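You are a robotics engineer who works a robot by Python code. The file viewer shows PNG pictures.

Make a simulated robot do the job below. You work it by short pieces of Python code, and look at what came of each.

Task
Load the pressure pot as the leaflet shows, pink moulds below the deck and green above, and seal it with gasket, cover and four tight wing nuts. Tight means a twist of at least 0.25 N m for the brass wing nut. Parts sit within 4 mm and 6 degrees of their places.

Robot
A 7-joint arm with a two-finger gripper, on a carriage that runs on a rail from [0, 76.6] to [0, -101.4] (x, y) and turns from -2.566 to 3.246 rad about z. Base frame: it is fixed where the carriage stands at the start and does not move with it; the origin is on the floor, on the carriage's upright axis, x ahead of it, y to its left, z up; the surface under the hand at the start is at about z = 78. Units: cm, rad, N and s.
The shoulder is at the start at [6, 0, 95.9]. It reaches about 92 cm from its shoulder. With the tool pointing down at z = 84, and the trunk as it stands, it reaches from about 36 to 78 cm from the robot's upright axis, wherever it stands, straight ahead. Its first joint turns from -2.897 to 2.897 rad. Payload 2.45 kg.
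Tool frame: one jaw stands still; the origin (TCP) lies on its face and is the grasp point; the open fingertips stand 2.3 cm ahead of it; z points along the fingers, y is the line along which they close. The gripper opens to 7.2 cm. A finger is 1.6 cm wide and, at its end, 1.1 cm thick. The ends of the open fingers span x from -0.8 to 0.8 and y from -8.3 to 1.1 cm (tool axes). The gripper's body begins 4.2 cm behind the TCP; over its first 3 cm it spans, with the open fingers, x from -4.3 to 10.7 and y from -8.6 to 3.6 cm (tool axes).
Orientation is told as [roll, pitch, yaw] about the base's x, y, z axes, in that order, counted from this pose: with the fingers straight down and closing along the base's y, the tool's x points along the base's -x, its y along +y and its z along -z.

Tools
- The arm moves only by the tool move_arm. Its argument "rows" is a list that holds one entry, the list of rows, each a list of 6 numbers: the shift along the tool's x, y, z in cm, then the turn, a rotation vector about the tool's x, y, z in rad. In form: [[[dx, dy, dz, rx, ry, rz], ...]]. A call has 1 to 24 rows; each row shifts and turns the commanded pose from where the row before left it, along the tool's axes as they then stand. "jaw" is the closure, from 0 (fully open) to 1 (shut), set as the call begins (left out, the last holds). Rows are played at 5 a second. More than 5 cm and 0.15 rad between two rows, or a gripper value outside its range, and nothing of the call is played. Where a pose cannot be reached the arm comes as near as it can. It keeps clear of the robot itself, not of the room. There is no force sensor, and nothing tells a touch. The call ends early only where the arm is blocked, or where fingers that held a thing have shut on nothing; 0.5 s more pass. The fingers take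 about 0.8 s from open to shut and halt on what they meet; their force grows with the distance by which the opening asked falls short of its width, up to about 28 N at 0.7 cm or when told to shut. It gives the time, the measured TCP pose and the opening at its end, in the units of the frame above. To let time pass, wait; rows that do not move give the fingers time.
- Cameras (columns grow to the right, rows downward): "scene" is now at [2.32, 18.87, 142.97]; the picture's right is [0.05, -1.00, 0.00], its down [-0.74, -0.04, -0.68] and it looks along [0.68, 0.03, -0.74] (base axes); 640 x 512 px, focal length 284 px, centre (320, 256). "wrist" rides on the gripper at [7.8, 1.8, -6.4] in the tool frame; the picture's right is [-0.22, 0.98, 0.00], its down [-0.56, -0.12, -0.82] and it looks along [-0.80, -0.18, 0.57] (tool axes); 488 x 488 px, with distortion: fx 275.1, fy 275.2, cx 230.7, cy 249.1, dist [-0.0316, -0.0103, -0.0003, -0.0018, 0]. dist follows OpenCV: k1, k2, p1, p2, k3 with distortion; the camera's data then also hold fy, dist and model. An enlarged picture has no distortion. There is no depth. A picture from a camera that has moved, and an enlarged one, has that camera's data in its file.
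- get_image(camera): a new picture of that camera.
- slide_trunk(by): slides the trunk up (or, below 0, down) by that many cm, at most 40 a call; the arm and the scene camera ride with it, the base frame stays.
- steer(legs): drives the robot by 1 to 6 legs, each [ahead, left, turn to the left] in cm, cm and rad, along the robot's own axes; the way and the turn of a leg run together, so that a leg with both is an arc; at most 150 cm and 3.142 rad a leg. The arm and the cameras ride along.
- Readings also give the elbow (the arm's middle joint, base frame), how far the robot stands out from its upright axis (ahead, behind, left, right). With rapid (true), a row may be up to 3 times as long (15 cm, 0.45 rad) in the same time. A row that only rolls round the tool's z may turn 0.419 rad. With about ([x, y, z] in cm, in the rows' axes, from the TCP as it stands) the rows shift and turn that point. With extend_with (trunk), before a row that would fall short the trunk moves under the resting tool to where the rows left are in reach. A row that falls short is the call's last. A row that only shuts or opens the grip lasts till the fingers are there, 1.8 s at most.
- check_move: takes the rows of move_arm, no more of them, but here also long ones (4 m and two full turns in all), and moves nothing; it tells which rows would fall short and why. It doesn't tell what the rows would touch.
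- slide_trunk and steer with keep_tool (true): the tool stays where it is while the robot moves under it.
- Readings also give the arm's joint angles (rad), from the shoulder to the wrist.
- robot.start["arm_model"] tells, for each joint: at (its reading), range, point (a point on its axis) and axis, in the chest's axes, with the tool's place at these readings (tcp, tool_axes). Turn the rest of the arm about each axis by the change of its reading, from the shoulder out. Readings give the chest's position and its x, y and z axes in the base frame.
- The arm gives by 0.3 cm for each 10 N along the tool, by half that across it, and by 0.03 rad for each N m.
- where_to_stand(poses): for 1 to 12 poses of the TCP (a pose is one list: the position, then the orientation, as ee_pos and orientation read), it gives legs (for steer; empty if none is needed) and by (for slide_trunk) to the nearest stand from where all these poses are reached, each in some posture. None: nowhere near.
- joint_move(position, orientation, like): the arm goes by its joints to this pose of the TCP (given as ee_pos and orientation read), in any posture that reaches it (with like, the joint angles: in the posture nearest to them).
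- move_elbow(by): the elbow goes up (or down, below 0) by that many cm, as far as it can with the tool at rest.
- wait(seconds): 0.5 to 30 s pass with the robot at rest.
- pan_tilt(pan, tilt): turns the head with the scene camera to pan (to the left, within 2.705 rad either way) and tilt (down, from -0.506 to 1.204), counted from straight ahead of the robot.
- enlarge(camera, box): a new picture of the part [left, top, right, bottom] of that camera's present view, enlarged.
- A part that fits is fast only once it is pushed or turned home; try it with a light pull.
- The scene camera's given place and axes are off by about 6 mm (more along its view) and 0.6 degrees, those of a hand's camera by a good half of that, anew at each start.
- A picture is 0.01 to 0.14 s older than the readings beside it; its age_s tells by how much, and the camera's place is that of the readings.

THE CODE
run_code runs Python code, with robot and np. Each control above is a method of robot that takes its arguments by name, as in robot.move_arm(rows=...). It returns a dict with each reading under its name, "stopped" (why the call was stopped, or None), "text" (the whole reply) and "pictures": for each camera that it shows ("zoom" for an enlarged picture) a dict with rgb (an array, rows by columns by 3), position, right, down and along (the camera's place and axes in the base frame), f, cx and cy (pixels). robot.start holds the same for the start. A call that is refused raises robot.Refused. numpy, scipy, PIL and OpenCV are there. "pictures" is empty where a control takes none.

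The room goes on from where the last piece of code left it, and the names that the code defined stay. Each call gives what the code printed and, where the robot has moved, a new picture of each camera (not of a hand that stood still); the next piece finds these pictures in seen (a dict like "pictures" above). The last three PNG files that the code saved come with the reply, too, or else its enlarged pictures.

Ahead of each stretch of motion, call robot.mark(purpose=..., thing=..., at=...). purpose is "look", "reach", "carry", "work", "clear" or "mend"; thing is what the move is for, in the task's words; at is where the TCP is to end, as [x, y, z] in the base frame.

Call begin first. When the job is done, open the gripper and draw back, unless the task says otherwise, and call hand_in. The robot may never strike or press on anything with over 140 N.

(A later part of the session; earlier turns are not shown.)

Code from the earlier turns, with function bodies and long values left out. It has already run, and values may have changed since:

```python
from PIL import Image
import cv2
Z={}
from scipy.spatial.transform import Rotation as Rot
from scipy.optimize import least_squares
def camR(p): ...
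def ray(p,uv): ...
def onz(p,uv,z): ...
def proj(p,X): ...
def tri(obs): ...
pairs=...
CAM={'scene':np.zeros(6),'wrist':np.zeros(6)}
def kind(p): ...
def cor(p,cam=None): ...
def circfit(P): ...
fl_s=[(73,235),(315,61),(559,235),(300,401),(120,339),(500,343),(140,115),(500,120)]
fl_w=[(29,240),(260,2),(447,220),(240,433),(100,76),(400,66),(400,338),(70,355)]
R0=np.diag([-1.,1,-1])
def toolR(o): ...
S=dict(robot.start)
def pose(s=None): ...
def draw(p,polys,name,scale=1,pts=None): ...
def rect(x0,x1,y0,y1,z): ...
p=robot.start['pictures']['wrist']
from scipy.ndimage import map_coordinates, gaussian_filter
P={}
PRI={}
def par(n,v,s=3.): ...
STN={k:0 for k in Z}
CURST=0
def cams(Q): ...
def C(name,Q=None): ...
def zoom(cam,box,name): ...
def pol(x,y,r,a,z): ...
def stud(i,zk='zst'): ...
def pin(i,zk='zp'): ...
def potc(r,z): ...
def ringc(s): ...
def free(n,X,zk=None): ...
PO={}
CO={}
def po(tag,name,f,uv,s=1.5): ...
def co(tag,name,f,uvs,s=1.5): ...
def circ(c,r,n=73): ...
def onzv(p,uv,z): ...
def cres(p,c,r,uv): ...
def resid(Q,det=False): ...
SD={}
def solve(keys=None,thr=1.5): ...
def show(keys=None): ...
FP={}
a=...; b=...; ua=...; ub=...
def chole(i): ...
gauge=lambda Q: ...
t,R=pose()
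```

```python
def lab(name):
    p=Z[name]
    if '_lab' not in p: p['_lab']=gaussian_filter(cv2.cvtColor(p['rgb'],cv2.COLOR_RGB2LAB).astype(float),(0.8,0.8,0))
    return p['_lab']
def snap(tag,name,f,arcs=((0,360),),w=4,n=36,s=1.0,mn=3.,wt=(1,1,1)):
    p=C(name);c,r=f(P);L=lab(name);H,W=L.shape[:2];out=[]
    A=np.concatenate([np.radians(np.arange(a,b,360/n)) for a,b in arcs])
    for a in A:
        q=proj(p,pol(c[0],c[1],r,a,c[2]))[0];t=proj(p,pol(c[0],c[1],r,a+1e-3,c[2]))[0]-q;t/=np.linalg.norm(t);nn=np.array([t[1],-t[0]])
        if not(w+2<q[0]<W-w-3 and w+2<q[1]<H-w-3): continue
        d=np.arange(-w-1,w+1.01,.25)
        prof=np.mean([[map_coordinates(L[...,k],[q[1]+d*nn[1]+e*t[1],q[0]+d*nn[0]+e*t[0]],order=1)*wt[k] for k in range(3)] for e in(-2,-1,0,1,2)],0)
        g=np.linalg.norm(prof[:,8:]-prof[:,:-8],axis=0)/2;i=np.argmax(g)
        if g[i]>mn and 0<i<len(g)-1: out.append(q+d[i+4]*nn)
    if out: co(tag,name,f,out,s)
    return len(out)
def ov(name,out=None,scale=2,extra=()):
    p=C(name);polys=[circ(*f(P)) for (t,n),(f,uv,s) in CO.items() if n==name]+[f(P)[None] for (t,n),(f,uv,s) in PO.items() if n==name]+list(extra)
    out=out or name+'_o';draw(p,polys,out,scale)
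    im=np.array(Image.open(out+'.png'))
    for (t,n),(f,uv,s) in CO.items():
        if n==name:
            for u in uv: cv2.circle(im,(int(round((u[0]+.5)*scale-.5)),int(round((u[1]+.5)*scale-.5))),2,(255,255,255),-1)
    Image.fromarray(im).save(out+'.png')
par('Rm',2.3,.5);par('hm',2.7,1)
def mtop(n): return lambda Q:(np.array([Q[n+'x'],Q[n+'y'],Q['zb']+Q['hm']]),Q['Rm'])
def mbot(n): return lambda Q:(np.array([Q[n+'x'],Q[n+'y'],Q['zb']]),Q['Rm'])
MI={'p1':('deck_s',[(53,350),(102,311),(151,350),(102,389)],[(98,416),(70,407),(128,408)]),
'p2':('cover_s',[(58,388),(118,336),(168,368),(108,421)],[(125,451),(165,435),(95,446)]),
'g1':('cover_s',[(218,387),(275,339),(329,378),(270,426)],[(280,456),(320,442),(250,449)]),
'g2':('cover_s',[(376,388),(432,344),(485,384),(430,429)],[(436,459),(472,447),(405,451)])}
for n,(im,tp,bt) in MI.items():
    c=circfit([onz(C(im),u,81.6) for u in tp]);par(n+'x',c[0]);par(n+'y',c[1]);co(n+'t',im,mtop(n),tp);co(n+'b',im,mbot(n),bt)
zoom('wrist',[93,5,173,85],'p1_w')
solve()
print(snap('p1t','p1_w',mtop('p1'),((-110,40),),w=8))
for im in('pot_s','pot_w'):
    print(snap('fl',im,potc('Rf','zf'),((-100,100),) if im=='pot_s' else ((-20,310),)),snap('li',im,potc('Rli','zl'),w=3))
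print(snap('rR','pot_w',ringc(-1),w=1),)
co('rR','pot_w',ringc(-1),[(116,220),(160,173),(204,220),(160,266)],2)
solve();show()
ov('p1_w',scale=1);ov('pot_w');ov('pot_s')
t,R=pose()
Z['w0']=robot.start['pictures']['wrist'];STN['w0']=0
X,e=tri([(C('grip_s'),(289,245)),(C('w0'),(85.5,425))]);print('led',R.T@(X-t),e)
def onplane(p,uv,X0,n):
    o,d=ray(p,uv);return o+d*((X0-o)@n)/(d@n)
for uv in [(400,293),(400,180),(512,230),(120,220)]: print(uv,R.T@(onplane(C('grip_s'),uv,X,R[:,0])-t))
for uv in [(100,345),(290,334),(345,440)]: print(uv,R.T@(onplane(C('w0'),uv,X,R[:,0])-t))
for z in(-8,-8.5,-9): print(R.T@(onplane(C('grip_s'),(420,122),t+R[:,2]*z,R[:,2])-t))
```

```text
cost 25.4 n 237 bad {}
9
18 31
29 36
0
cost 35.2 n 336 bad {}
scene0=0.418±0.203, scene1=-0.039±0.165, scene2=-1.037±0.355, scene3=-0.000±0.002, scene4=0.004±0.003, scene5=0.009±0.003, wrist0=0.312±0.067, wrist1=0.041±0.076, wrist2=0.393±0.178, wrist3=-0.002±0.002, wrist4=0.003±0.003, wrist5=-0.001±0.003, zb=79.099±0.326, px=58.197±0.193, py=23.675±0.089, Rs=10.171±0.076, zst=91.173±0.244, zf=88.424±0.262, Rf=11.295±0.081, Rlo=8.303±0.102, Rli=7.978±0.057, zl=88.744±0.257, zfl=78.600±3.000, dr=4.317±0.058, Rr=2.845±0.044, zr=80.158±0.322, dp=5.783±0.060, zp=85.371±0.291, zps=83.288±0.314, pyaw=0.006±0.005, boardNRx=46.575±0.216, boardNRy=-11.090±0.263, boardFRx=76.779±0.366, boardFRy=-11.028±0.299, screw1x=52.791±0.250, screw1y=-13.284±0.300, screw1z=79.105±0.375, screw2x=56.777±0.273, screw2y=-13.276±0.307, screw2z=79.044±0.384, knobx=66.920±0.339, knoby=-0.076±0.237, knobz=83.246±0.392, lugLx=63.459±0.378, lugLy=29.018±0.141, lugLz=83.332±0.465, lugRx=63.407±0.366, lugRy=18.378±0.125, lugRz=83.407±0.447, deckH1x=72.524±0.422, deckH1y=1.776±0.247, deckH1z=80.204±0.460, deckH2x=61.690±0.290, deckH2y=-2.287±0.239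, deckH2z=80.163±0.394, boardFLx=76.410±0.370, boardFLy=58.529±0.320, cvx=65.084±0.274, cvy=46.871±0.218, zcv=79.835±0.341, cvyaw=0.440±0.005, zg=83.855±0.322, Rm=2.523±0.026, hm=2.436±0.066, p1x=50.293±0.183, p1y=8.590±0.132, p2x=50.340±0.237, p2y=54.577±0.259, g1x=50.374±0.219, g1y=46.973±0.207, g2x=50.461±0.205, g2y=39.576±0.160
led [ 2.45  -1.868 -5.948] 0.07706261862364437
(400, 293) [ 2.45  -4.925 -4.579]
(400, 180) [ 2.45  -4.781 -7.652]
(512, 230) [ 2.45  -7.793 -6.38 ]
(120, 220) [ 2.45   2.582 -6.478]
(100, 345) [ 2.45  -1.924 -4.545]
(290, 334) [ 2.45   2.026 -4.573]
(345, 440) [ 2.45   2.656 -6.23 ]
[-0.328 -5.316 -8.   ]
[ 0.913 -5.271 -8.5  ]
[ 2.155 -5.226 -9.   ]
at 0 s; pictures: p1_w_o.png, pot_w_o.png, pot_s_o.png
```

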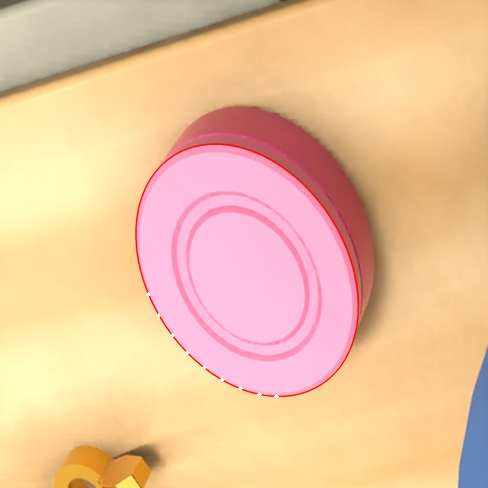

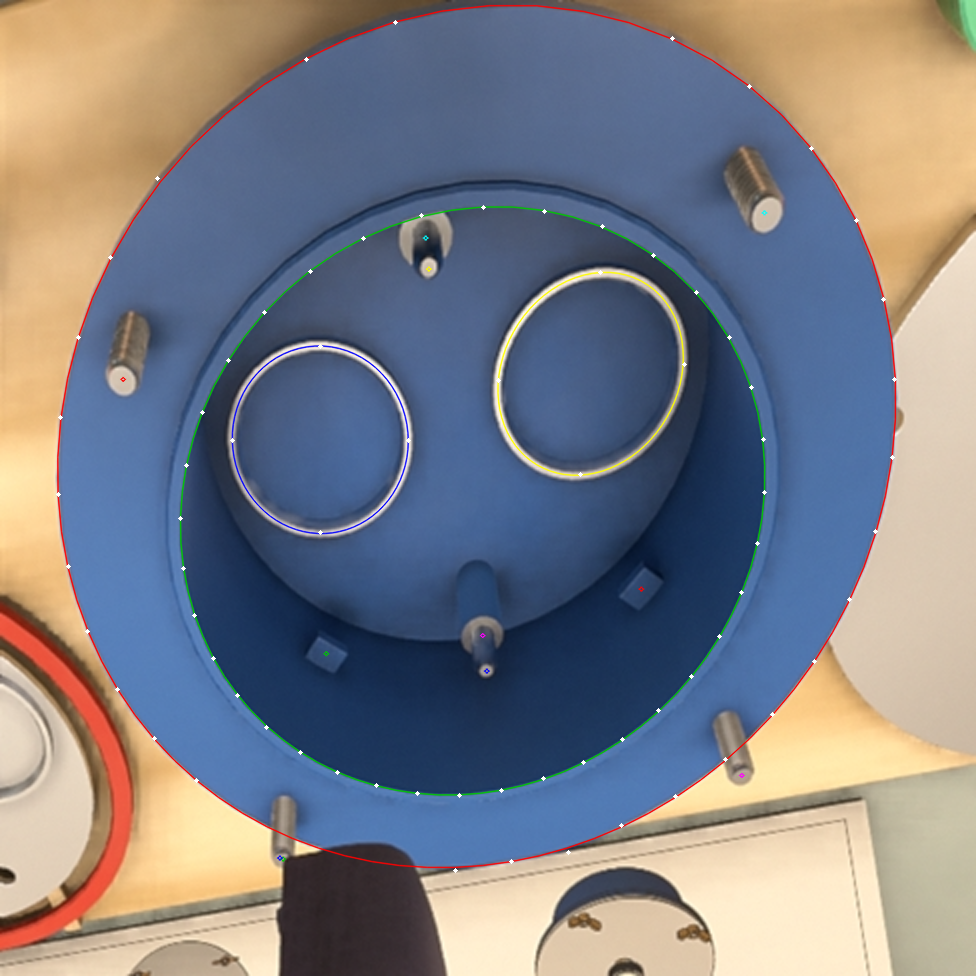

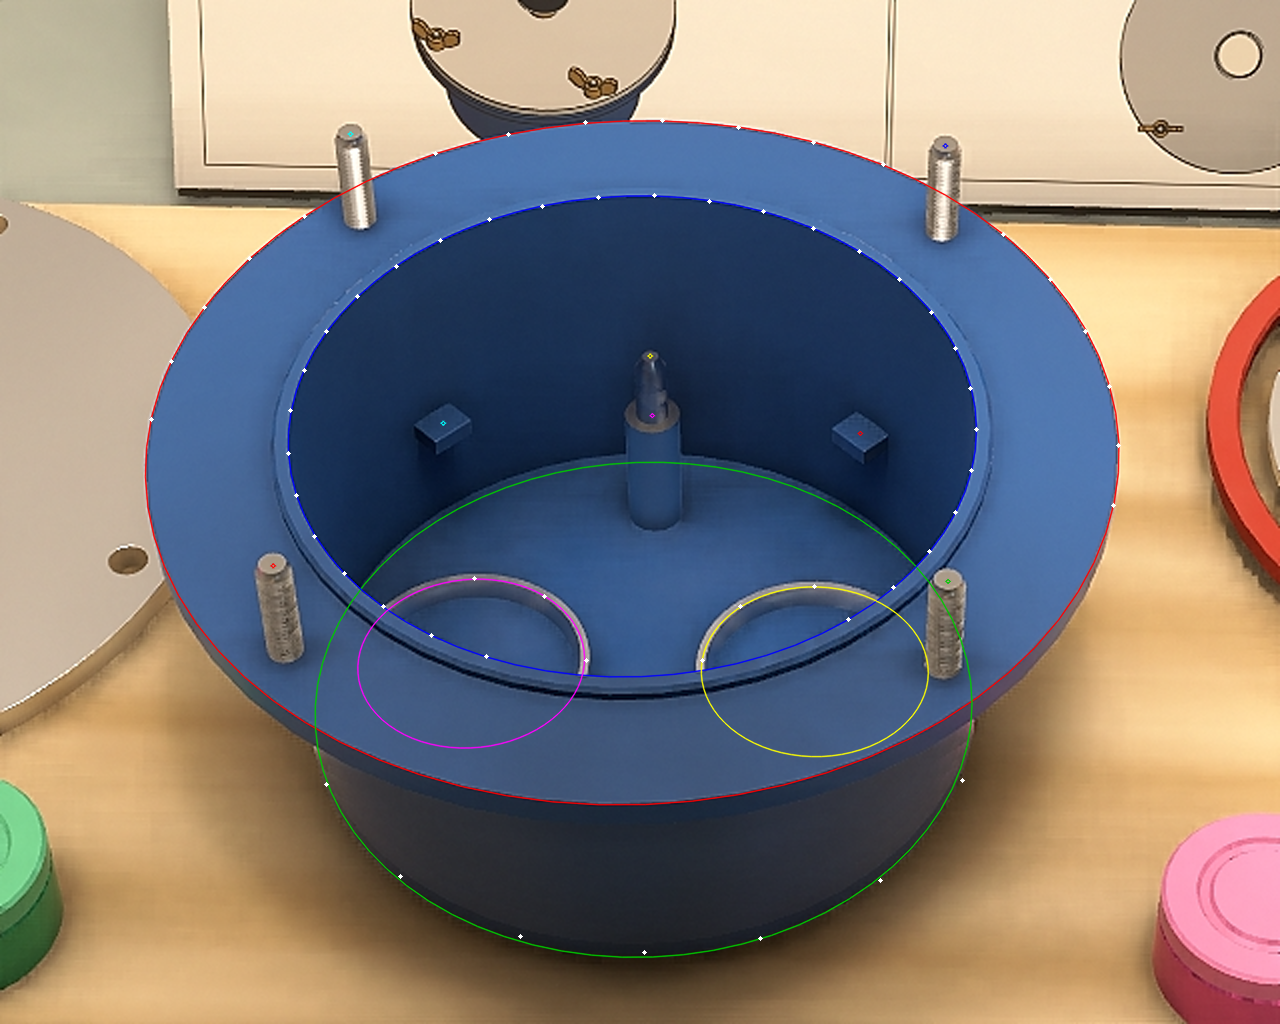

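```python
B=np.diag([1.,-1,-1])
def RR(h,th=0,ph=0): return Rot.from_euler('z',h,degrees=True).as_matrix()@B@Rot.from_euler('y',th,degrees=True).as_matrix()@Rot.from_euler('x',ph,degrees=True).as_matrix()
def angs(R):
    a=Rot.from_matrix(R@B).as_euler('ZYX',degrees=True);return np.array([a[0]%360,-a[1],a[2]])
def W(X,h,th=0,ph=0,ref=(0,0,0)): return np.r_[np.array(X,float)-RR(h,th,ph)@np.array(ref,float),h,th,ph]
def meas(): t,R=pose();return np.r_[t,angs(R)]
def rpy(R): return Rot.from_matrix(R@R0.T).as_euler('xyz')
def boxpts(x,y,z,s=.45):
    g=[np.linspace(a,b,max(2,int(np.ceil((b-a)/s))+1)) for a,b in(x,y,z)];G=np.stack(np.meshgrid(*g,indexing='ij'),-1)
    m=np.ones(G.shape[:3],bool);m[1:-1,1:-1,1:-1]=False;return G[m]
def cylpts(r,z0,z1): return np.concatenate([circ((0,0,z),r,40) for z in np.arange(z0,z1+.01,.6)])
CR=np.array([[-0.219,-0.559,-0.8],[0.976,-0.125,-0.18],[0,-0.82,0.573]])
def hand(w): return dict(fix=np.r_[boxpts((-.8,.8),(0,1.1),(0,2.3)),boxpts((-.9,.9),(0,1.4),(-4.2,0))],mov=np.r_[boxpts((-.8,.8),(-w-1.1,-w),(0,2.3)),boxpts((-.9,.9),(-w-1.4,-w),(-6,0))],
  body=boxpts((-2,2),(-7.9,2.7),(-7.3,-4.2)),cyl=np.r_[cylpts(3.6,-12,-7.),boxpts((-4.3,-3.5),(-1.2,1.2),(-10,-6.8)),cylpts(5,-24,-13)],cam=boxpts((-1.4,1.4),(-1.4,1.4),(-2.7,0.1))@CR.T+[7.8,1.8,-6.4])
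def sdring(X,c,r0,r1,z0,z1):
    r=np.hypot(X[:,0]-c[0],X[:,1]-c[1]);a=np.maximum(r0-r if r0>0 else -99,r-r1);b=np.maximum(z0-X[:,2],X[:,2]-z1)
    return np.hypot(np.maximum(a,0),np.maximum(b,0))+np.minimum(np.maximum(a,b),0)
def sdbox(X,lo,hi):
    q=np.maximum(np.array(lo)-X,X-np.array(hi));return np.linalg.norm(np.maximum(q,0),axis=1)+np.minimum(q.max(1),0)
ENV={'board':lambda X:X[:,2]-P['zb'],'wall':lambda X:sdring(X,(P['px'],P['py']),P['Rli'],P['Rlo'],70,P['zl']),'flange':lambda X:sdring(X,(P['px'],P['py']),P['Rli'],P['Rf'],P['zf']-.7,P['zf']),
 'leaflet':lambda X:sdbox(X,(77.5,-50,70),(90,38,103))}
for i in range(4):
    ENV[f'stud{i}']=lambda X,i=i:sdring(X,stud(i)(P),0,.4,P['zf'],P['zst'])
    ENV[f'lug{i}']=lambda X,i=i:sdring(X,pol(P['px'],P['py'],7.55,np.pi/4+i*np.pi/2,0),0,.65,P['zps']-.5,P['zps'])
for i in range(2): ENV[f'pin{i}']=lambda X,i=i:np.minimum(sdring(X,pin(i)(P),0,.35,70,P['zp']),sdring(X,pin(i)(P),0,.7,70,P['zps']))
for n in MI: ENV[n]=lambda X,n=n:sdring(X,(P[n+'x'],P[n+'y']),0,P['Rm'],70,P['zb']+P['hm'])
ENV['gauge']=lambda X:sdring(X,(P['cvx'],P['cvy']),0,2.2,70,P['zg'])
def clear(path,w,held=None,skip=(),top=5):
    H=hand(w)
    if held is not None: H['held']=held
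    best={}
    for i,q in enumerate(path):
        R=RR(*q[3:])
        for hn,hp in H.items():
            X=hp@R.T+q[:3]
            for en,f in ENV.items():
                if en in skip: continue
                d=f(X).min()
                if d<best.get((hn,en),(99,))[0]: best[(hn,en)]=(round(float(d),2),i)
    return sorted([(v,k) for k,v in best.items()])[:top]
def plan(wps,v=20,start=None,sm=2.5):
    q=[np.array(CMD if start is None else start,float)]+[np.array(w,float) for w in wps];vs=np.broadcast_to(v,len(wps));T=[0]
    for a,b,vv in zip(q,q[1:],vs): T.append(T[-1]+max(np.linalg.norm(b[:3]-a[:3])/(vv*.2),np.radians(np.linalg.norm(b[3:]-a[3:]))/.142,.2))
    n=int(np.ceil(T[-1]+sm-1e-6));T=np.array(T)*(n-sm)/T[-1];q=np.array(q)
    return np.array([np.mean([[np.interp(i-s,T,q[:,k]) for k in range(6)] for s in np.linspace(0,sm,21)],0) for i in range(n+1)])
def torows(path):
    rows=[]
    for a,b in zip(path,path[1:]):
        Ra,Rb=RR(*a[3:]),RR(*b[3:]);rows.append([float(x) for x in np.r_[Ra.T@(b[:3]-a[:3]),Rot.from_matrix(Ra.T@Rb).as_rotvec()]])
    return rows
LOG=[]
def upd(r):
    global S,CURST
    S=r;CURST+=1;LOG.append((CURST,np.array(CMD),meas(),r['width'],np.array(r['joint angles'])))
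    print('st',CURST,'meas',meas(),'err',(meas()-CMD+np.r_[0,0,0,180,0,0])%np.r_[1e9,1e9,1e9,360,1e9,1e9]*0+dq(meas(),CMD),'w',r['width'],'j',np.array(r['joint angles']),'stop',r['stopped'])
def dq(a,b):
    d=np.array(a)-b;d[3]=(d[3]+180)%360-180;return d
def run(path,jaw=None):
    global CMD
    rows=torows(path);assert len(rows)<=24,len(rows)
    r=robot.move_arm(rows=[rows],**({} if jaw is None else {'jaw':float(jaw)}));CMD=np.array(path[-1]);upd(r)
    if r['stopped']: print(r['text']);raise RuntimeError('stopped')
    return r
def go(wps,v=20,jaw=None,sm=2.5): return run(plan(wps,v,sm=sm),jaw)
def J(w): return 1-w/7.2
def grip(jaw): return run(np.array([CMD,CMD]),jaw)
def chk(path): 
    rows=torows(path[np.unique(np.linspace(0,len(path)-1,25).round().astype(int))]);print(len(path)-1,'rows;',robot.check_move(rows=[rows])['text'])
def mark(p,t,q): robot.mark(purpose=p,thing=t,at=[float(x) for x in q[:3]])
CMD=meas();print(CMD)
ps=[W((50.3,8.6,82),75,25),W((50.3,54.6,82),230,25),W((65.1,46.9,86),180),W((65.1,46.9,99),180),W((66.9,0,83),180),W((66.9,0,98),180),W((46.5,-14,81),90,45),W((58,-13,81),180)]
print(robot.where_to_stand(poses=[[float(x) for x in np.r_[q[:3],rpy(RR(*q[3:]))]] for q in ps])['text'])
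MREF=(0,-2.52,2.3)
for h in (60,75,90): print(h,clear([W((P['p1x'],P['p1y'],P['zb']+1.25),h,25,ref=MREF)],6.5,skip=('p1',)))
print(clear([W(ringc(1)(P)[0]+[0,0,.7],90,25,ref=MREF)],5.8))
```

```text
[ 46.95   22.16  117.39  180.057  -0.     -0.057]
legs: [[0.0, 15.0, 0.0]]
by: 10.0
60 [((0.91, 0), ('fix', 'board')), ((0.91, 0), ('mov', 'board')), ((2.86, 0), ('cam', 'flange')), ((4.95, 0), ('cam', 'wall')), ((6.3, 0), ('body', 'board'))]
75 [((0.91, 0), ('fix', 'board')), ((0.91, 0), ('mov', 'board')), ((2.45, 0), ('cam', 'flange')), ((4.1, 0), ('cam', 'wall')), ((4.85, 0), ('cam', 'stud2'))]
90 [((0.91, 0), ('fix', 'board')), ((0.91, 0), ('mov', 'board')), ((2.18, 0), ('cam', 'flange')), ((3.23, 0), ('cam', 'stud2')), ((3.29, 0), ('cam', 'wall'))]
[((0.54, 0), ('body', 'pin1')), ((0.61, 0), ('body', 'pin0')), ((0.69, 0), ('mov', 'lug1')), ((1.21, 0), ('fix', 'lug0')), ((1.23, 0), ('cam', 'stud0'))]
at 0 s; pictures: scene, wrist
```

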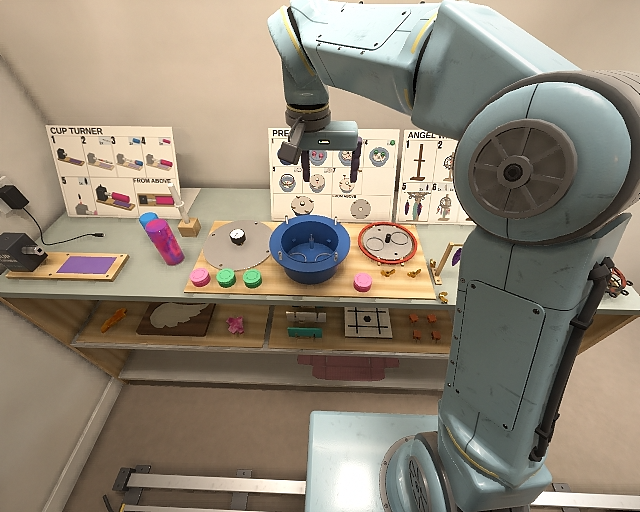

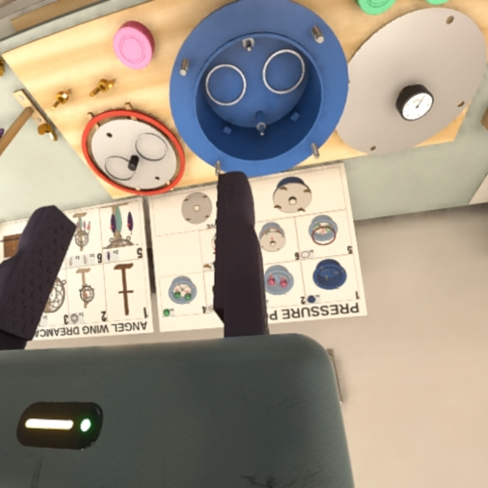

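```python
AM=robot.start['arm_model'];JR=np.array(AM['range'])
def fk(j,chest):
    R=np.eye(3);t=np.zeros(3);pts=[]
    for i in range(7):
        a=np.array(AM['axis'][i]);p=np.array(AM['point'][i]);pts.append(R@p+t+chest)
        Ri=Rot.from_rotvec(a/np.linalg.norm(a)*(j[i]-AM['at'][i])).as_matrix()
        t=t+R@(p-Ri@p);R=R@Ri
    return R@AM['tcp']+t+chest,R@np.array(AM['tool_axes']).T,np.array(pts)
def ik(q,j0,chest):
    Rg=RR(*q[3:])
    def F(j):
        t,R,_=fk(j,chest);return np.r_[t-q[:3],30*Rot.from_matrix(R@Rg.T).as_rotvec(),.3*(j-j0)]
    r=least_squares(F,np.clip(j0,JR[:,0]+1e-3,JR[:,1]-1e-3),bounds=(JR[:,0],JR[:,1]));return r.x,np.linalg.norm(r.fun[:6])
ps=[W((50.3,54.6,80.4),90,25,ref=MREF),W((58.2,28,80.8),90,25,ref=MREF),W((50.3,8.6,80.4),90,25,ref=MREF),W((55,15,100),180,25,ref=MREF),W((58.2,19.4,80.8),270,25,ref=MREF),W((66.9,0,83),250),W((66.9,0,98),250),W((65.1,46.9,85),205),W((65.1,46.9,99),205),W((46.5,-14,81),90,45),W((58,-13,81),180)]
for ch in ([0,18,96],[0,18,104]):
    j=np.array(AM['at'])
    for q in ps:
        j,e=ik(q,j,np.array(ch));print(ch,q[:4],j,round(e,2),fk(j,np.array(ch))[2][3])
zoom('scene',[110,180,230,276],'tumb_s')
print(onz(C('tumb_s'),((175-110)*5.33,(259-180)*5.33),78.4))
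```

```text
[0, 18, 96] [52.82  53.628 82.485 90.   ] [-0.47   0.788  0.102  1.686  0.473  0.611  1.421] 0.01 [ 33.887  32.596 121.918]
[0, 18, 96] [60.72  27.028 82.885 90.   ] [0.047 0.785 0.108 1.677 0.318 0.869 0.955] 0.0 [ 37.376  16.941 122.017]
[0, 18, 96] [52.82   7.628 82.485 90.   ] [0.438 0.716 0.098 1.858 0.247 0.925 0.581] 0.0 [ 32.899   5.809 124.113]
[0, 18, 96] [ 55.972  17.52  102.085 180.   ] [ 0.139  0.612  0.218  1.355 -0.75   1.987 -0.57 ] 0.02 [ 32.232  15.178 127.087]
[0, 18, 96] [ 55.68   20.372  82.885 270.   ] [ 0.104  0.76   0.434  1.838 -1.234  1.132 -0.95 ] 0.0 [ 36.486  16.427 123.03 ]
[0, 18, 96] [ 66.9   0.   83.  250. ] [ 0.6    1.02   0.622  1.259 -0.951  1.234 -1.468] 0.01 [ 37.16   -0.598 114.592]
[0, 18, 96] [ 66.9   0.   98.  250. ] [ 0.579  0.855  0.637  1.084 -0.954  1.598 -1.705] 0.0 [ 34.59    2.045 120.301]
[0, 18, 96] [ 65.1  46.9  85.  205. ] [-0.229  1.019  0.492  1.112 -0.832  1.314 -0.085] 0.01 [ 40.986  28.016 114.389]
[0, 18, 96] [ 65.1  46.9  99.  205. ] [-0.267  0.894  0.474  0.904 -0.884  1.694 -0.313] 0.01 [ 38.13   28.598 118.756]
[0, 18, 96] [ 46.5 -14.   81.   90. ] [ 0.86   0.983  0.04   1.426 -0.025  1.658 -0.005] 0.01 [ 29.545  -9.098 115.335]
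[0, 18, 96] [ 58. -13.  81. 180.] [ 0.658  0.908  0.208  1.418 -0.481  0.98  -0.64 ] 0.0 [ 33.613  -2.353 118.04 ]
[0, 18, 104] [52.82  53.628 82.485 90.   ] [-0.437  0.941  0.152  1.68   0.598  0.457  1.321] 0.01 [ 37.501  33.345 124.849]
[0, 18, 104] [60.72  27.028 82.885 90.   ] [0.07  0.935 0.142 1.673 0.399 0.712 0.908] 0.0 [ 40.873  16.114 125.042]
[0, 18, 104] [52.82   7.628 82.485 90.   ] [0.474 0.882 0.147 1.852 0.31  0.744 0.569] 0.0 [ 36.281   3.116 126.891]
[0, 18, 104] [ 55.972  17.52  102.085 180.   ] [ 0.145  0.689  0.222  1.474 -0.642  1.719 -0.425] 0.01 [ 34.507  14.686 132.963]
[0, 18, 104] [ 55.68   20.372  82.885 270.   ] [ 0.022  0.901  0.313  1.834 -1.263  0.966 -0.788] 0.0 [ 40.097  18.446 126.353]
[0, 18, 104] [ 66.9   0.   83.  250. ] [ 0.581  1.137  0.579  1.267 -0.962  1.087 -1.386] 0.01 [ 39.065  -1.202 118.159]
[0, 18, 104] [ 66.9   0.   98.  250. ] [ 0.595  0.929  0.628  1.205 -0.928  1.381 -1.57 ] 0.0 [ 35.732   0.606 125.816]
[0, 18, 104] [ 65.1  46.9  85.  205. ] [-0.248  1.124  0.44   1.136 -0.794  1.149 -0.017] 0.01 [ 42.531  28.954 118.42 ]
[0, 18, 104] [ 65.1  46.9  99.  205. ] [-0.252  0.946  0.456  1.053 -0.806  1.447 -0.181] 0.0 [ 39.412  28.35  124.952]
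[0, 18, 104] [ 46.5 -14.   81.   90. ] [ 0.921  1.136  0.147  1.386 -0.043  1.497  0.074] 0.0 [ 29.676 -12.245 117.68 ]
[0, 18, 104] [ 58. -13.  81. 180.] [ 0.683  1.048  0.252  1.413 -0.553  0.842 -0.522] 0.0 [ 35.312  -4.631 121.063]
[58.714 65.957 78.4  ]
at 0 s; pictures: tumb_s.png
```

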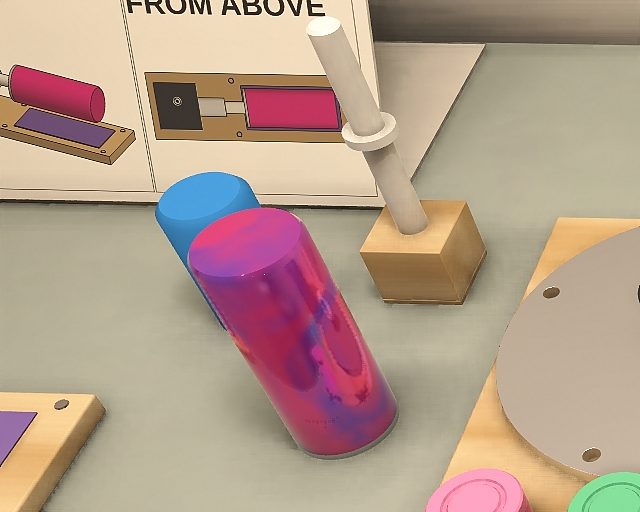

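```python
ENV['tumbler']=lambda X:sdring(X,(59.5,66.5),0,3.6,70,95)
ENV['stand']=lambda X:sdbox(X,(53.8,-45,70),(55.8,-12.3,93))
mark('reach','pink mould',W((P['p2x'],P['p2y'],P['zb']+1.25),130,25,ref=MREF))
r=robot.steer(legs=[[0,18,0]]);print(r['text'])
upd(r);CMD=meas()
p=zoom('wrist',[0,0,488,488],'tmp');t,R=pose();print(R.T@(p['position']-t),R.T@camR(p))
def zat(cam,X,name,m=8,minw=None):
    p=robot.get_image(camera=cam)['pictures'][cam];uv=proj(cor(p,cams(P)),np.array(X));lo=uv.min(0)-m;hi=uv.max(0)+m
    Wd,H=(640,512) if cam=='scene' else (488,488);c=(lo+hi)/2;w=min(max(hi[0]-lo[0],(hi[1]-lo[1])*Wd/H,minw or Wd/6),Wd);h=w*H/Wd
    l=np.clip(c[0]-w/2,0,Wd-w);tp=np.clip(c[1]-h/2,0,H-h)
    for i in range(6):
        k=f'st{CURST}{cam}{i}'
        if k not in P: par(k,0,.04 if i<3 else .0007)
    return zoom(cam,[l,tp,l+w,tp+h],name)
zat('scene',circ(*potc('Rf','zf')(P)),'pot_s1',10)
zat('wrist',circ(*potc('Rf','zf')(P)),'pot_w1')
def potov(name,scale=2):
    draw(C(name),[circ(*potc('Rf','zf')(P)),circ(*potc('Rli','zl')(P)),circ(*ringc(1)(P)),circ(*ringc(-1)(P))]+[stud(i)(P)[None] for i in range(4)]+[pin(i)(P)[None] for i in range(2)],name+'_o',scale)
potov('pot_s1');potov('pot_w1')
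```

```text
clock: 1.7
ee_pos: [47.0, 40.15, 117.3]
orientation: [0.0, 0.0, 0.0]
width: 7.19
joint angles: [-0.124, 0.281, 0.501, 1.393, -0.702, 1.813, 0.049]
elbow: [20.0, 21.46, 134.04]
trunk travel left (down, up): [-44.2, 14.8]
robot x, y, heading: [-0.07, 18.17, -0.001]
stands out: [52.3, 22.8, 79.5, 140.5]
chest position: [0.04, 18.07, 95.9]
chest axes: [[1.0, -0.001, 0.0], [0.001, 1.0, -0.0001], [0.0, 0.0001, 1.0]]
head pan, tilt: [0.051, 0.827]
st 1 meas [ 47.    40.15 117.3  180.    -0.     0.  ] err [ 0.05  17.99  -0.09  -0.057  0.     0.057] w 7.19 j [-0.124  0.281  0.501  1.393 -0.702  1.813  0.049] stop None
[ 7.94  1.71 -6.27] [[-0.22  -0.56  -0.799]
 [ 0.976 -0.128 -0.179]
 [-0.002 -0.819  0.574]]
at 2 s; pictures: scene, wrist, pot_w1.png, pot_s1_o.png, pot_w1_o.png
```

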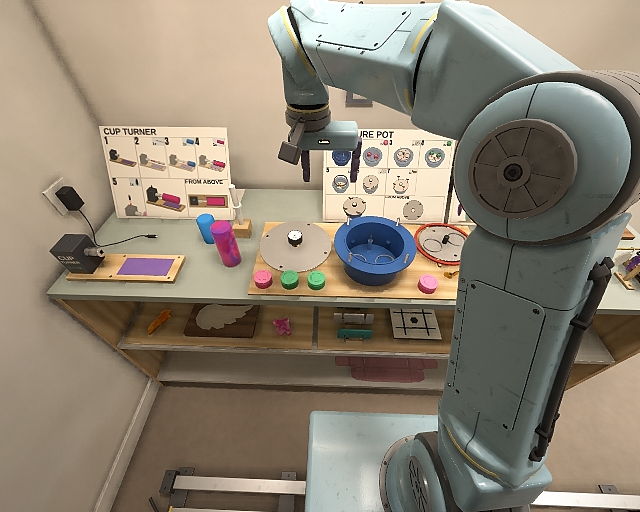

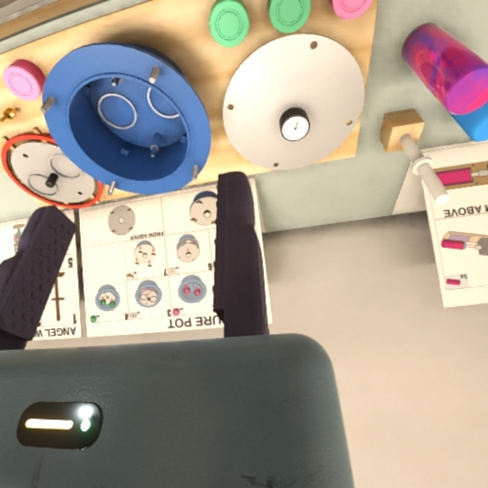

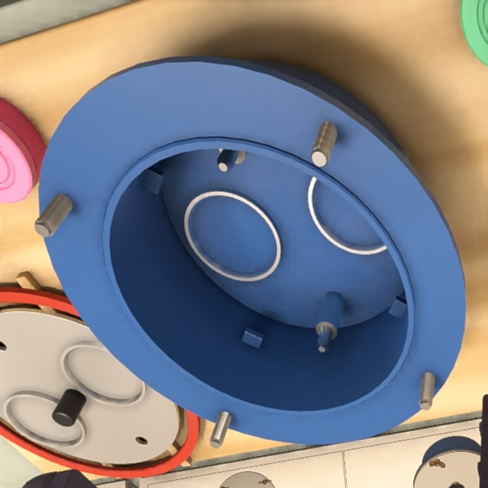

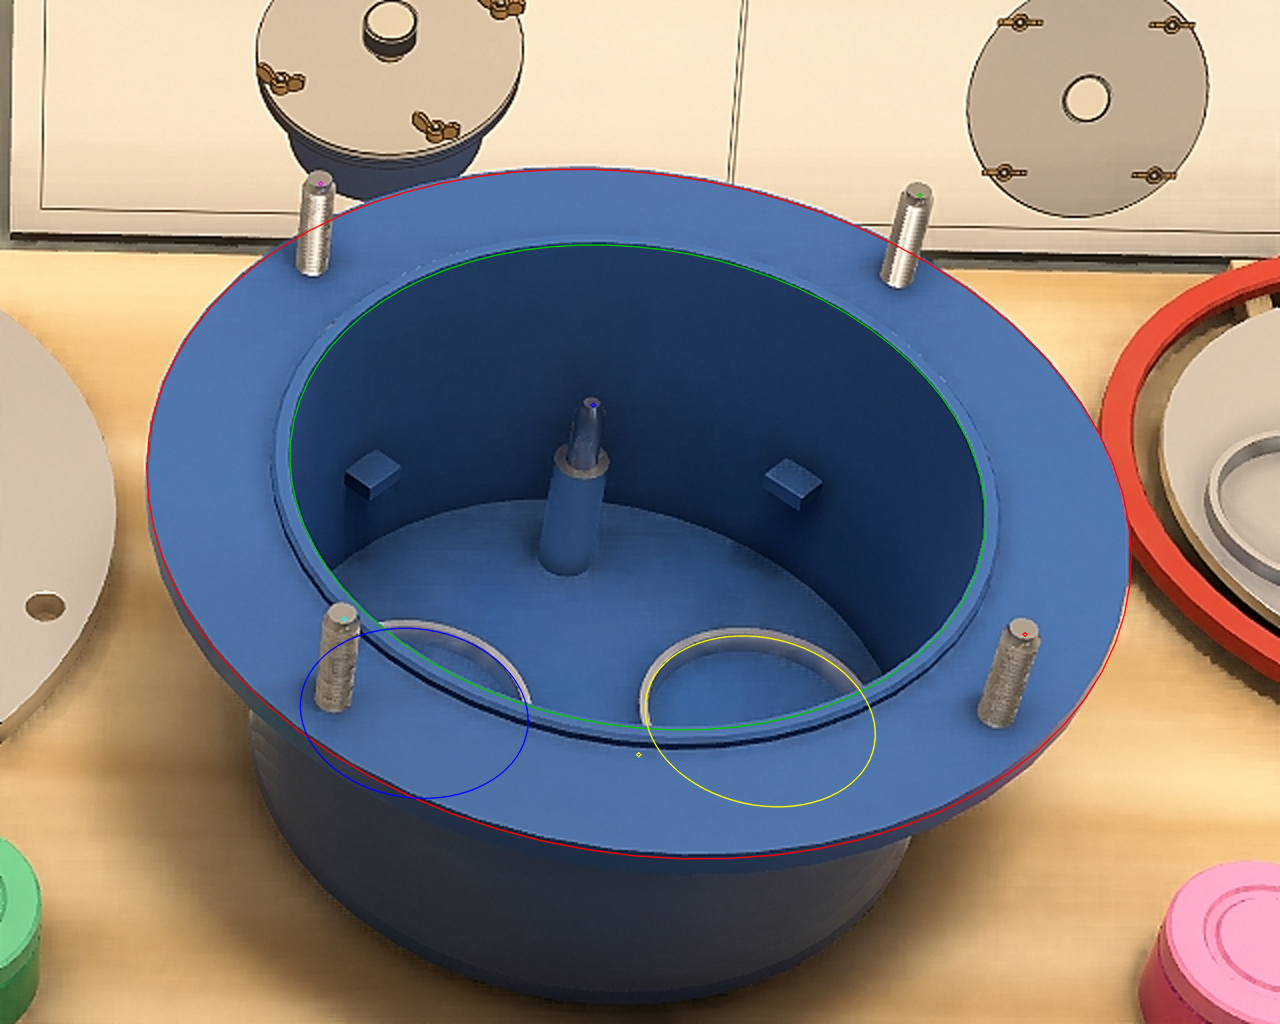

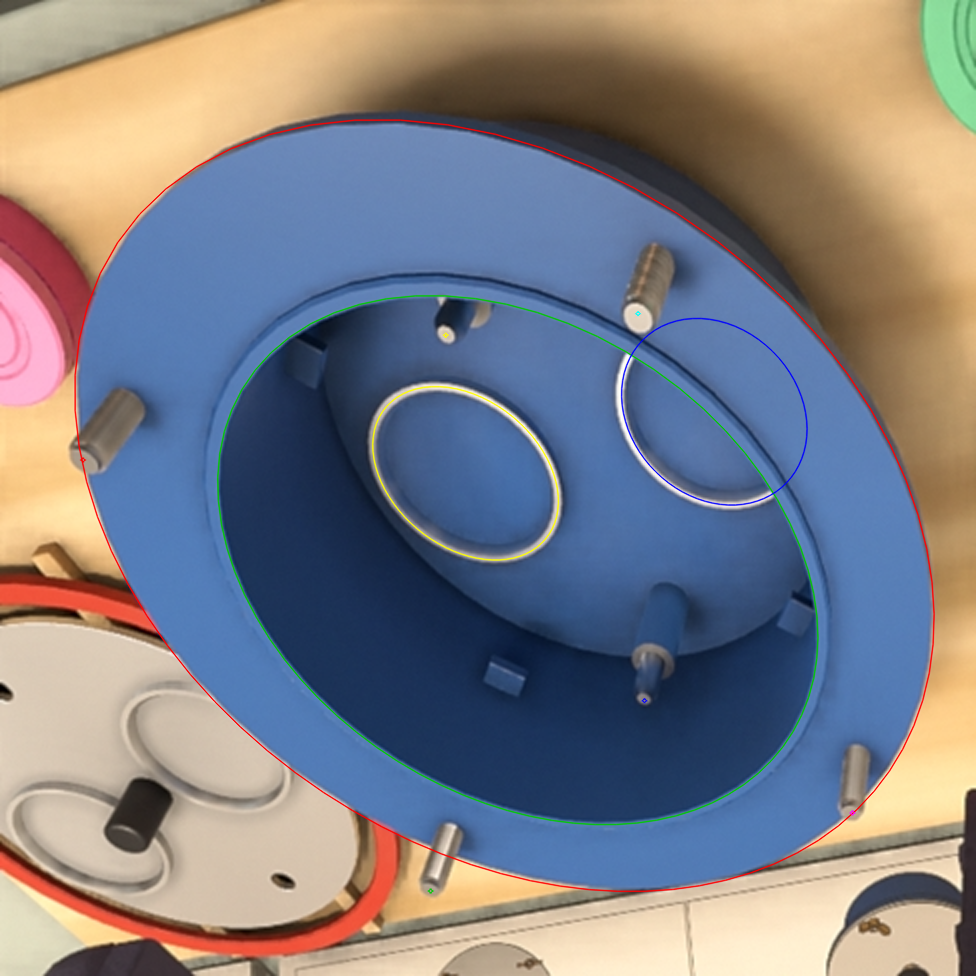

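```python
def stpar(cam,st):
    for i in range(6): par(f'st{st}{cam}{i}',0,.08 if i<3 else .0015)
for c in('scene','wrist'):
    for s in(0,1): stpar(c,s)
def zat(cam,X,name,m=8,minw=None):
    p=robot.get_image(camera=cam)['pictures'][cam];uv=proj(cor(p,cams(P)),np.array(X))
    Wd,H=(640,512) if cam=='scene' else (488,488);lo=np.maximum(uv.min(0)-m,0);hi=np.minimum(uv.max(0)+m,[Wd,H])
    c=(lo+hi)/2;w=min(max(hi[0]-lo[0],(hi[1]-lo[1])*Wd/H,minw or Wd/6),Wd);h=w*H/Wd
    l=np.clip(c[0]-w/2,0,Wd-w);tp=np.clip(c[1]-h/2,0,H-h)
    if f'st{CURST}{cam}0' not in P: stpar(cam,CURST)
    return zoom(cam,[l,tp,l+w,tp+h],name)
def po2(tag,name,f,uv,s=1.2): po(tag,name,f,(np.array(uv)+.5)/2-.5,s)
def co2(tag,name,f,uv,s=1.2): co(tag,name,f,(np.array(uv)+.5)/2-.5,s)
for i,(a,b) in enumerate([((319,180),(851,812)),((342,613),(638,318)),((1023,629),(85,460)),((918,191),(432,885))]):
    po2(f's{i}','pot_s1',stud(i),a);po2(f's{i}','pot_w1',stud(i),b)
po2('pinF','pot_s1',pin(0),(591,402));po2('pinF','pot_w1',pin(0),(644,699));po2('pinN','pot_w1',pin(1),(446,335))
po2('pinFs','pot_s1',pin(0,'zps'),(581,460));po2('pinFs','pot_w1',pin(0,'zps'),(654,661))
po2('lugL','pot_s1',FP['lugL'],(372,468));po2('lugR','pot_s1',FP['lugR'],(794,477));po2('lugR','pot_w1',FP['lugR'],(503,680))
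po2('knob','pot_w1',FP['knob'],(127,836));po2('deckH1','pot_w1',FP['deckH1'],(283,881))
co2('rR','pot_w1',ringc(-1),[(371,445),(440,385),(559,495),(495,559)]);co2('rL','pot_w1',ringc(1),[(619,395),(650,468),(730,506)])
co2('rR','pot_s1',ringc(-1),[(643,700),(740,631),(830,657)])
flo=potc('Rli','zfl');co2('flo','pot_s1',flo,[(400,526),(500,501),(700,531),(800,586)]);co2('flo','pot_w1',flo,[(400,543),(560,642),(340,440),(740,646)],2);co2('flo','pot_w',flo,[(400,635),(560,625),(270,560)],2)
solve()
print(snap('fl','pot_s1',potc('Rf','zf'),((-110,70),)),snap('li','pot_s1',potc('Rli','zl'),w=2),snap('fl','pot_w1',potc('Rf','zf'),((-120,40),)),snap('li','pot_w1',potc('Rli','zl'),w=2))
solve();show()
par('Rcv',11.3,.5)
cvc=lambda Q:(np.array([Q['cvx'],Q['cvy'],Q['zcv']]),Q['Rcv'])
zat('wrist',np.r_[circ(*cvc(P)),circ(*mtop('g1')(P))],'cover_w1')
zat('scene',np.r_[circ(*cvc(P)),circ(*mbot('p2')(P))],'cover_s1',4,90)
for n in('cover_w1','cover_s1'): ov(n,extra=[circ(*cvc(P))]+[circ(*mtop(k)(P)) for k in('p2','g1','g2')]+[chole(i)(P)[None] for i in range(4)])
zoom('scene',[345,128,455,216],'leaf2')
```

```text
cost 51.7 n 417 bad {('flo', 'pot_w', 'c'): 2.6}
18 36 16 36
cost 62.0 n 523 bad {('flo', 'pot_w', 'c'): 2.6}
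scene0=0.290±0.178, scene1=-0.021±0.135, scene2=-0.808±0.268, scene3=0.001±0.002, scene4=0.007±0.003, scene5=0.010±0.003, wrist0=0.321±0.091, wrist1=0.029±0.089, wrist2=0.355±0.177, wrist3=-0.004±0.002, wrist4=0.001±0.003, wrist5=-0.001±0.002, zb=79.190±0.245, px=58.220±0.164, py=23.614±0.078, Rs=10.134±0.049, zst=91.259±0.187, zf=88.519±0.198, Rf=11.255±0.052, Rlo=8.261±0.089, Rli=7.951±0.036, zl=88.826±0.194, zfl=79.842±0.235, dr=4.308±0.037, Rr=2.860±0.029, zr=80.303±0.231, dp=5.770±0.039, zp=85.460±0.212, zps=83.417±0.225, pyaw=0.003±0.004, boardNRx=46.583±0.202, boardNRy=-11.028±0.201, boardFRx=76.736±0.300, boardFRy=-11.064±0.238, screw1x=52.778±0.228, screw1y=-13.237±0.236, screw1z=79.195±0.298, screw2x=56.755±0.245, screw2y=-13.241±0.245, screw2z=79.137±0.310, knobx=67.063±0.255, knoby=-0.180±0.194, knobz=83.081±0.286, lugLx=63.535±0.272, lugLy=28.942±0.100, lugLz=83.393±0.309, lugRx=63.464±0.220, lugRy=18.316±0.108, lugRz=83.500±0.260, deckH1x=72.511±0.292, deckH1y=1.726±0.200, deckH1z=80.279±0.315, deckH2x=61.679±0.259, deckH2y=-2.292±0.201, deckH2z=80.255±0.328, boardFLx=76.493±0.290, boardFLy=58.319±0.224, cvx=65.139±0.222, cvy=46.702±0.150, zcv=79.959±0.260, cvyaw=0.438±0.005, zg=83.962±0.253, Rm=2.517±0.022, hm=2.426±0.064, p1x=50.330±0.170, p1y=8.588±0.111, p2x=50.484±0.206, p2y=54.432±0.176, g1x=50.501±0.194, g1y=46.856±0.145, g2x=50.570±0.184, g2y=39.484±0.117
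at 2 s; pictures: cover_w1_o.png, cover_s1_o.png, leaf2.png
```

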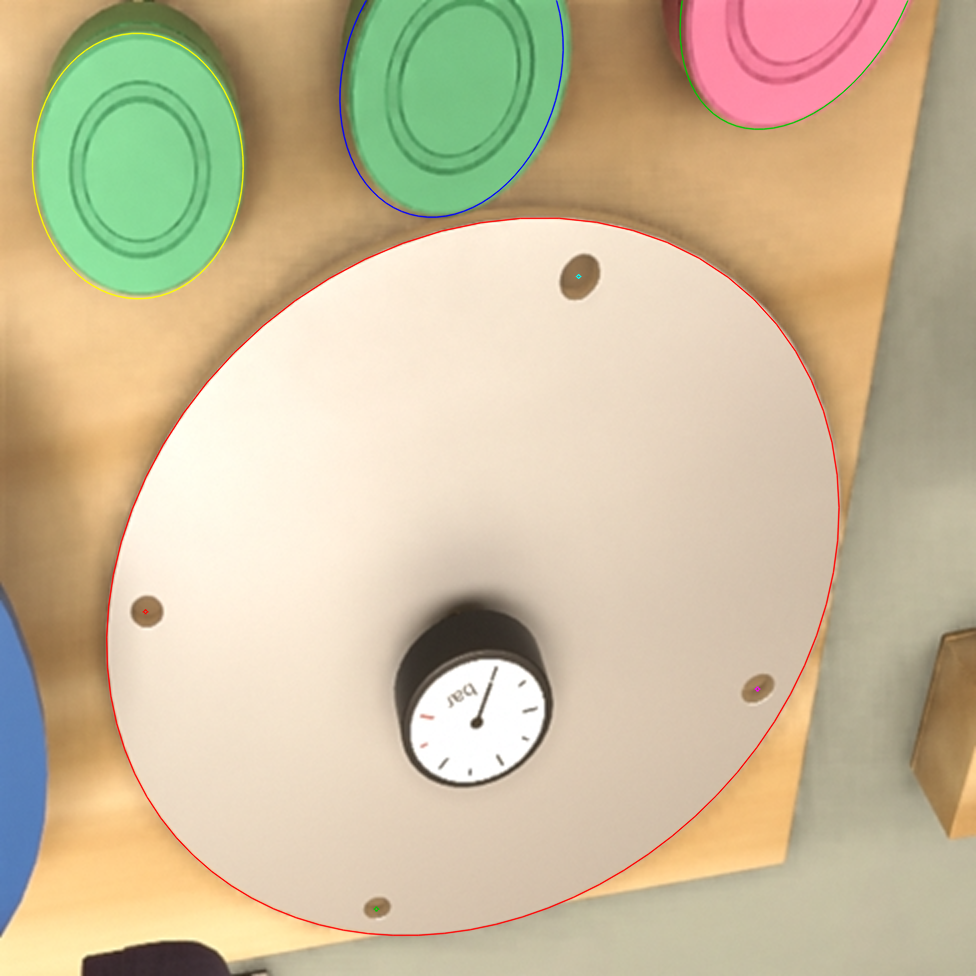

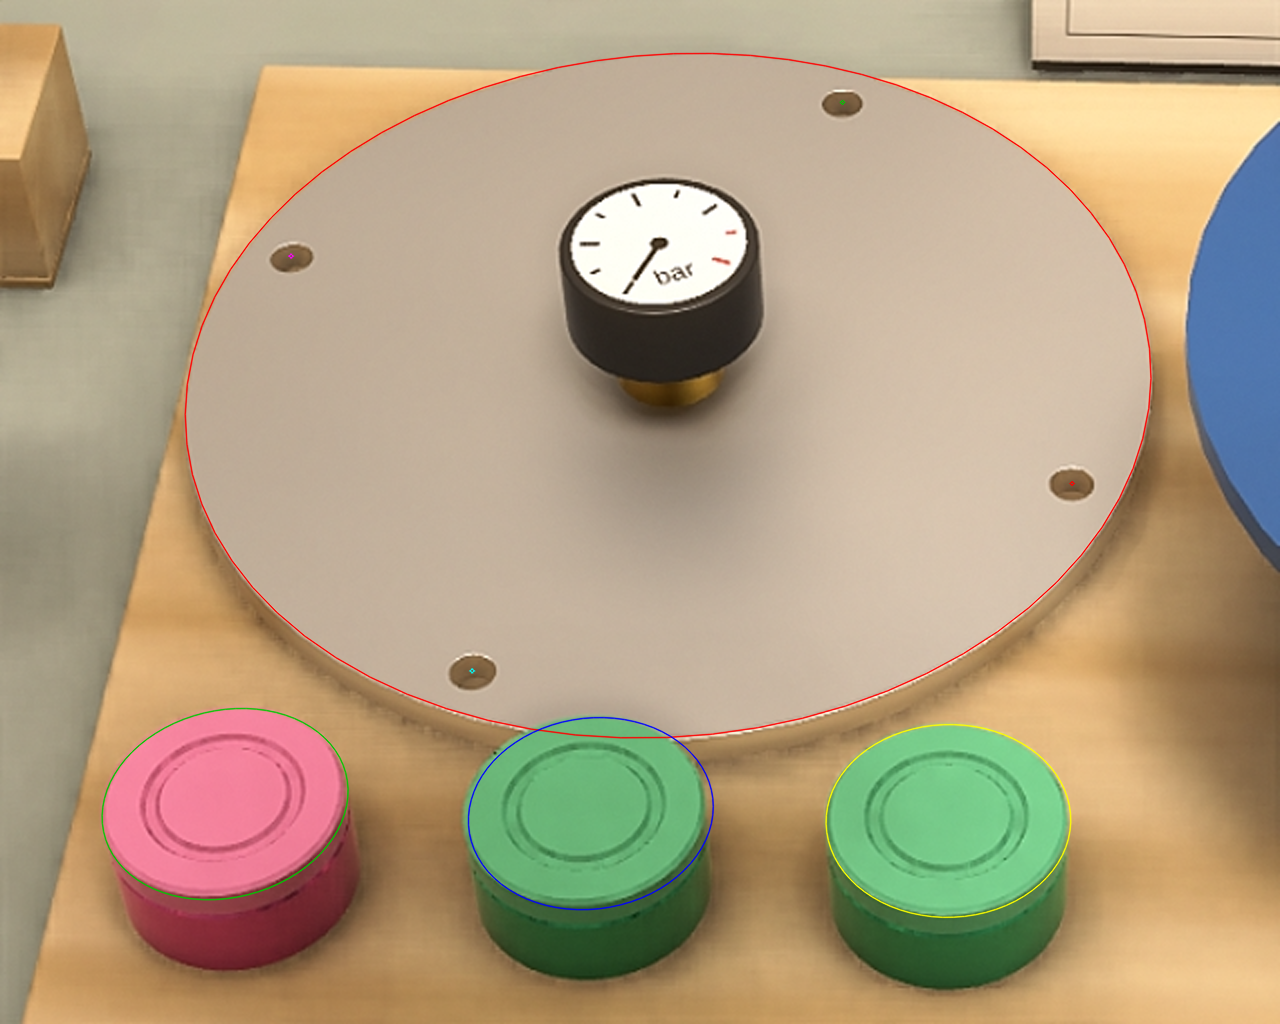

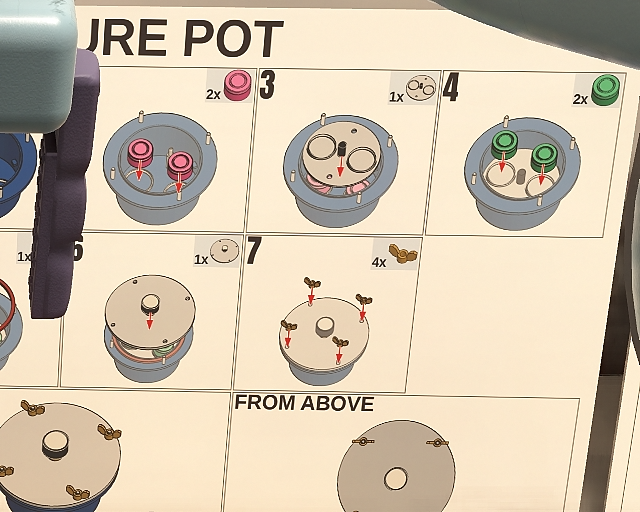

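```python
del CO[('flo','pot_w')]
for i,(a,b) in enumerate([((292,258),(757.5,688.5)),((472,672),(579.5,277)),((1071,485),(147,611)),((842,103.5),(376.5,907.5))]):
    po2(f'ch{i}','cover_s1',chole(i),a,1);po2(f'ch{i}','cover_w1',chole(i),b,1)
po2('g','cover_s1',gauge,(659,243));po2('g','cover_w1',gauge,(476.5,722))
po2('boardFL','cover_s1',FP['boardFL'],(262,66));po2('boardFL','cover_w1',FP['boardFL'],(785,863))
for n in('p2','g1','g2'):
    print(snap(n+'t','cover_s1',mtop(n),((-70,80),),w=6),snap(n+'t','cover_s',mtop(n),((-50,100),),w=6),snap(n+'t','cover_w1',mtop(n),((-20,70),),w=6),snap(n+'b','cover_s1',mbot(n),((140,250),),w=6),snap(n+'b','cover_s',mbot(n),((160,270),),w=6))
snap('cv','cover_w1',cvc,((-80,120),),w=3)
solve();show(['zb','hm','Rm','p2x','p2y','g1x','g1y','g2x','g2y'])
G=W((P['p2x'],P['p2y'],P['zb']+1.25),130,25,ref=(0,-2.52-.3,2.3))
path=plan([G+[0,0,5,0,0,0]],22);print(clear(np.r_[path,[G]],7.2));chk(path)
mark('reach','pink mould',G);run(path)
zat('wrist',np.r_[circ(*mtop('p2')(P)),circ(*mbot('p2')(P)),circ(*mbot('g2')(P)),circ(*cvc(P))],'m_w2')
ov('m_w2',extra=[circ(*cvc(P))]+[circ(*mtop(k)(P)) for k in('p2','g1','g2')]+[circ(*mbot('p2')(P))]+[chole(i)(P)[None] for i in range(4)])
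```

```text
15 15 9 11 11
15 15 8 11 11
15 15 9 11 11
cost 73.0 n 726 bad {}
zb=79.136±0.226, hm=2.642±0.041, Rm=2.459±0.017, p2x=50.495±0.174, p2y=54.463±0.151, g1x=50.503±0.163, g1y=47.002±0.122, g2x=50.533±0.156, g2y=39.517±0.097
[((0.36, 12), ('fix', 'p2')), ((0.91, 12), ('fix', 'board')), ((0.91, 12), ('mov', 'board')), ((1.47, 12), ('mov', 'g1')), ((1.92, 12), ('mov', 'p2'))]
11 rows; every row is in reach
st 2 meas [ 53.51   55.52   87.57  129.809  25.038   0.   ] err [ 0.23  -0.011  0.1   -0.191  0.038  0.   ] w 7.19 j [-0.312  0.873  0.414  1.374 -0.171  1.159  1.068] stop None
at 5 s; pictures: scene, wrist, m_w2.png, m_w2_o.png
```

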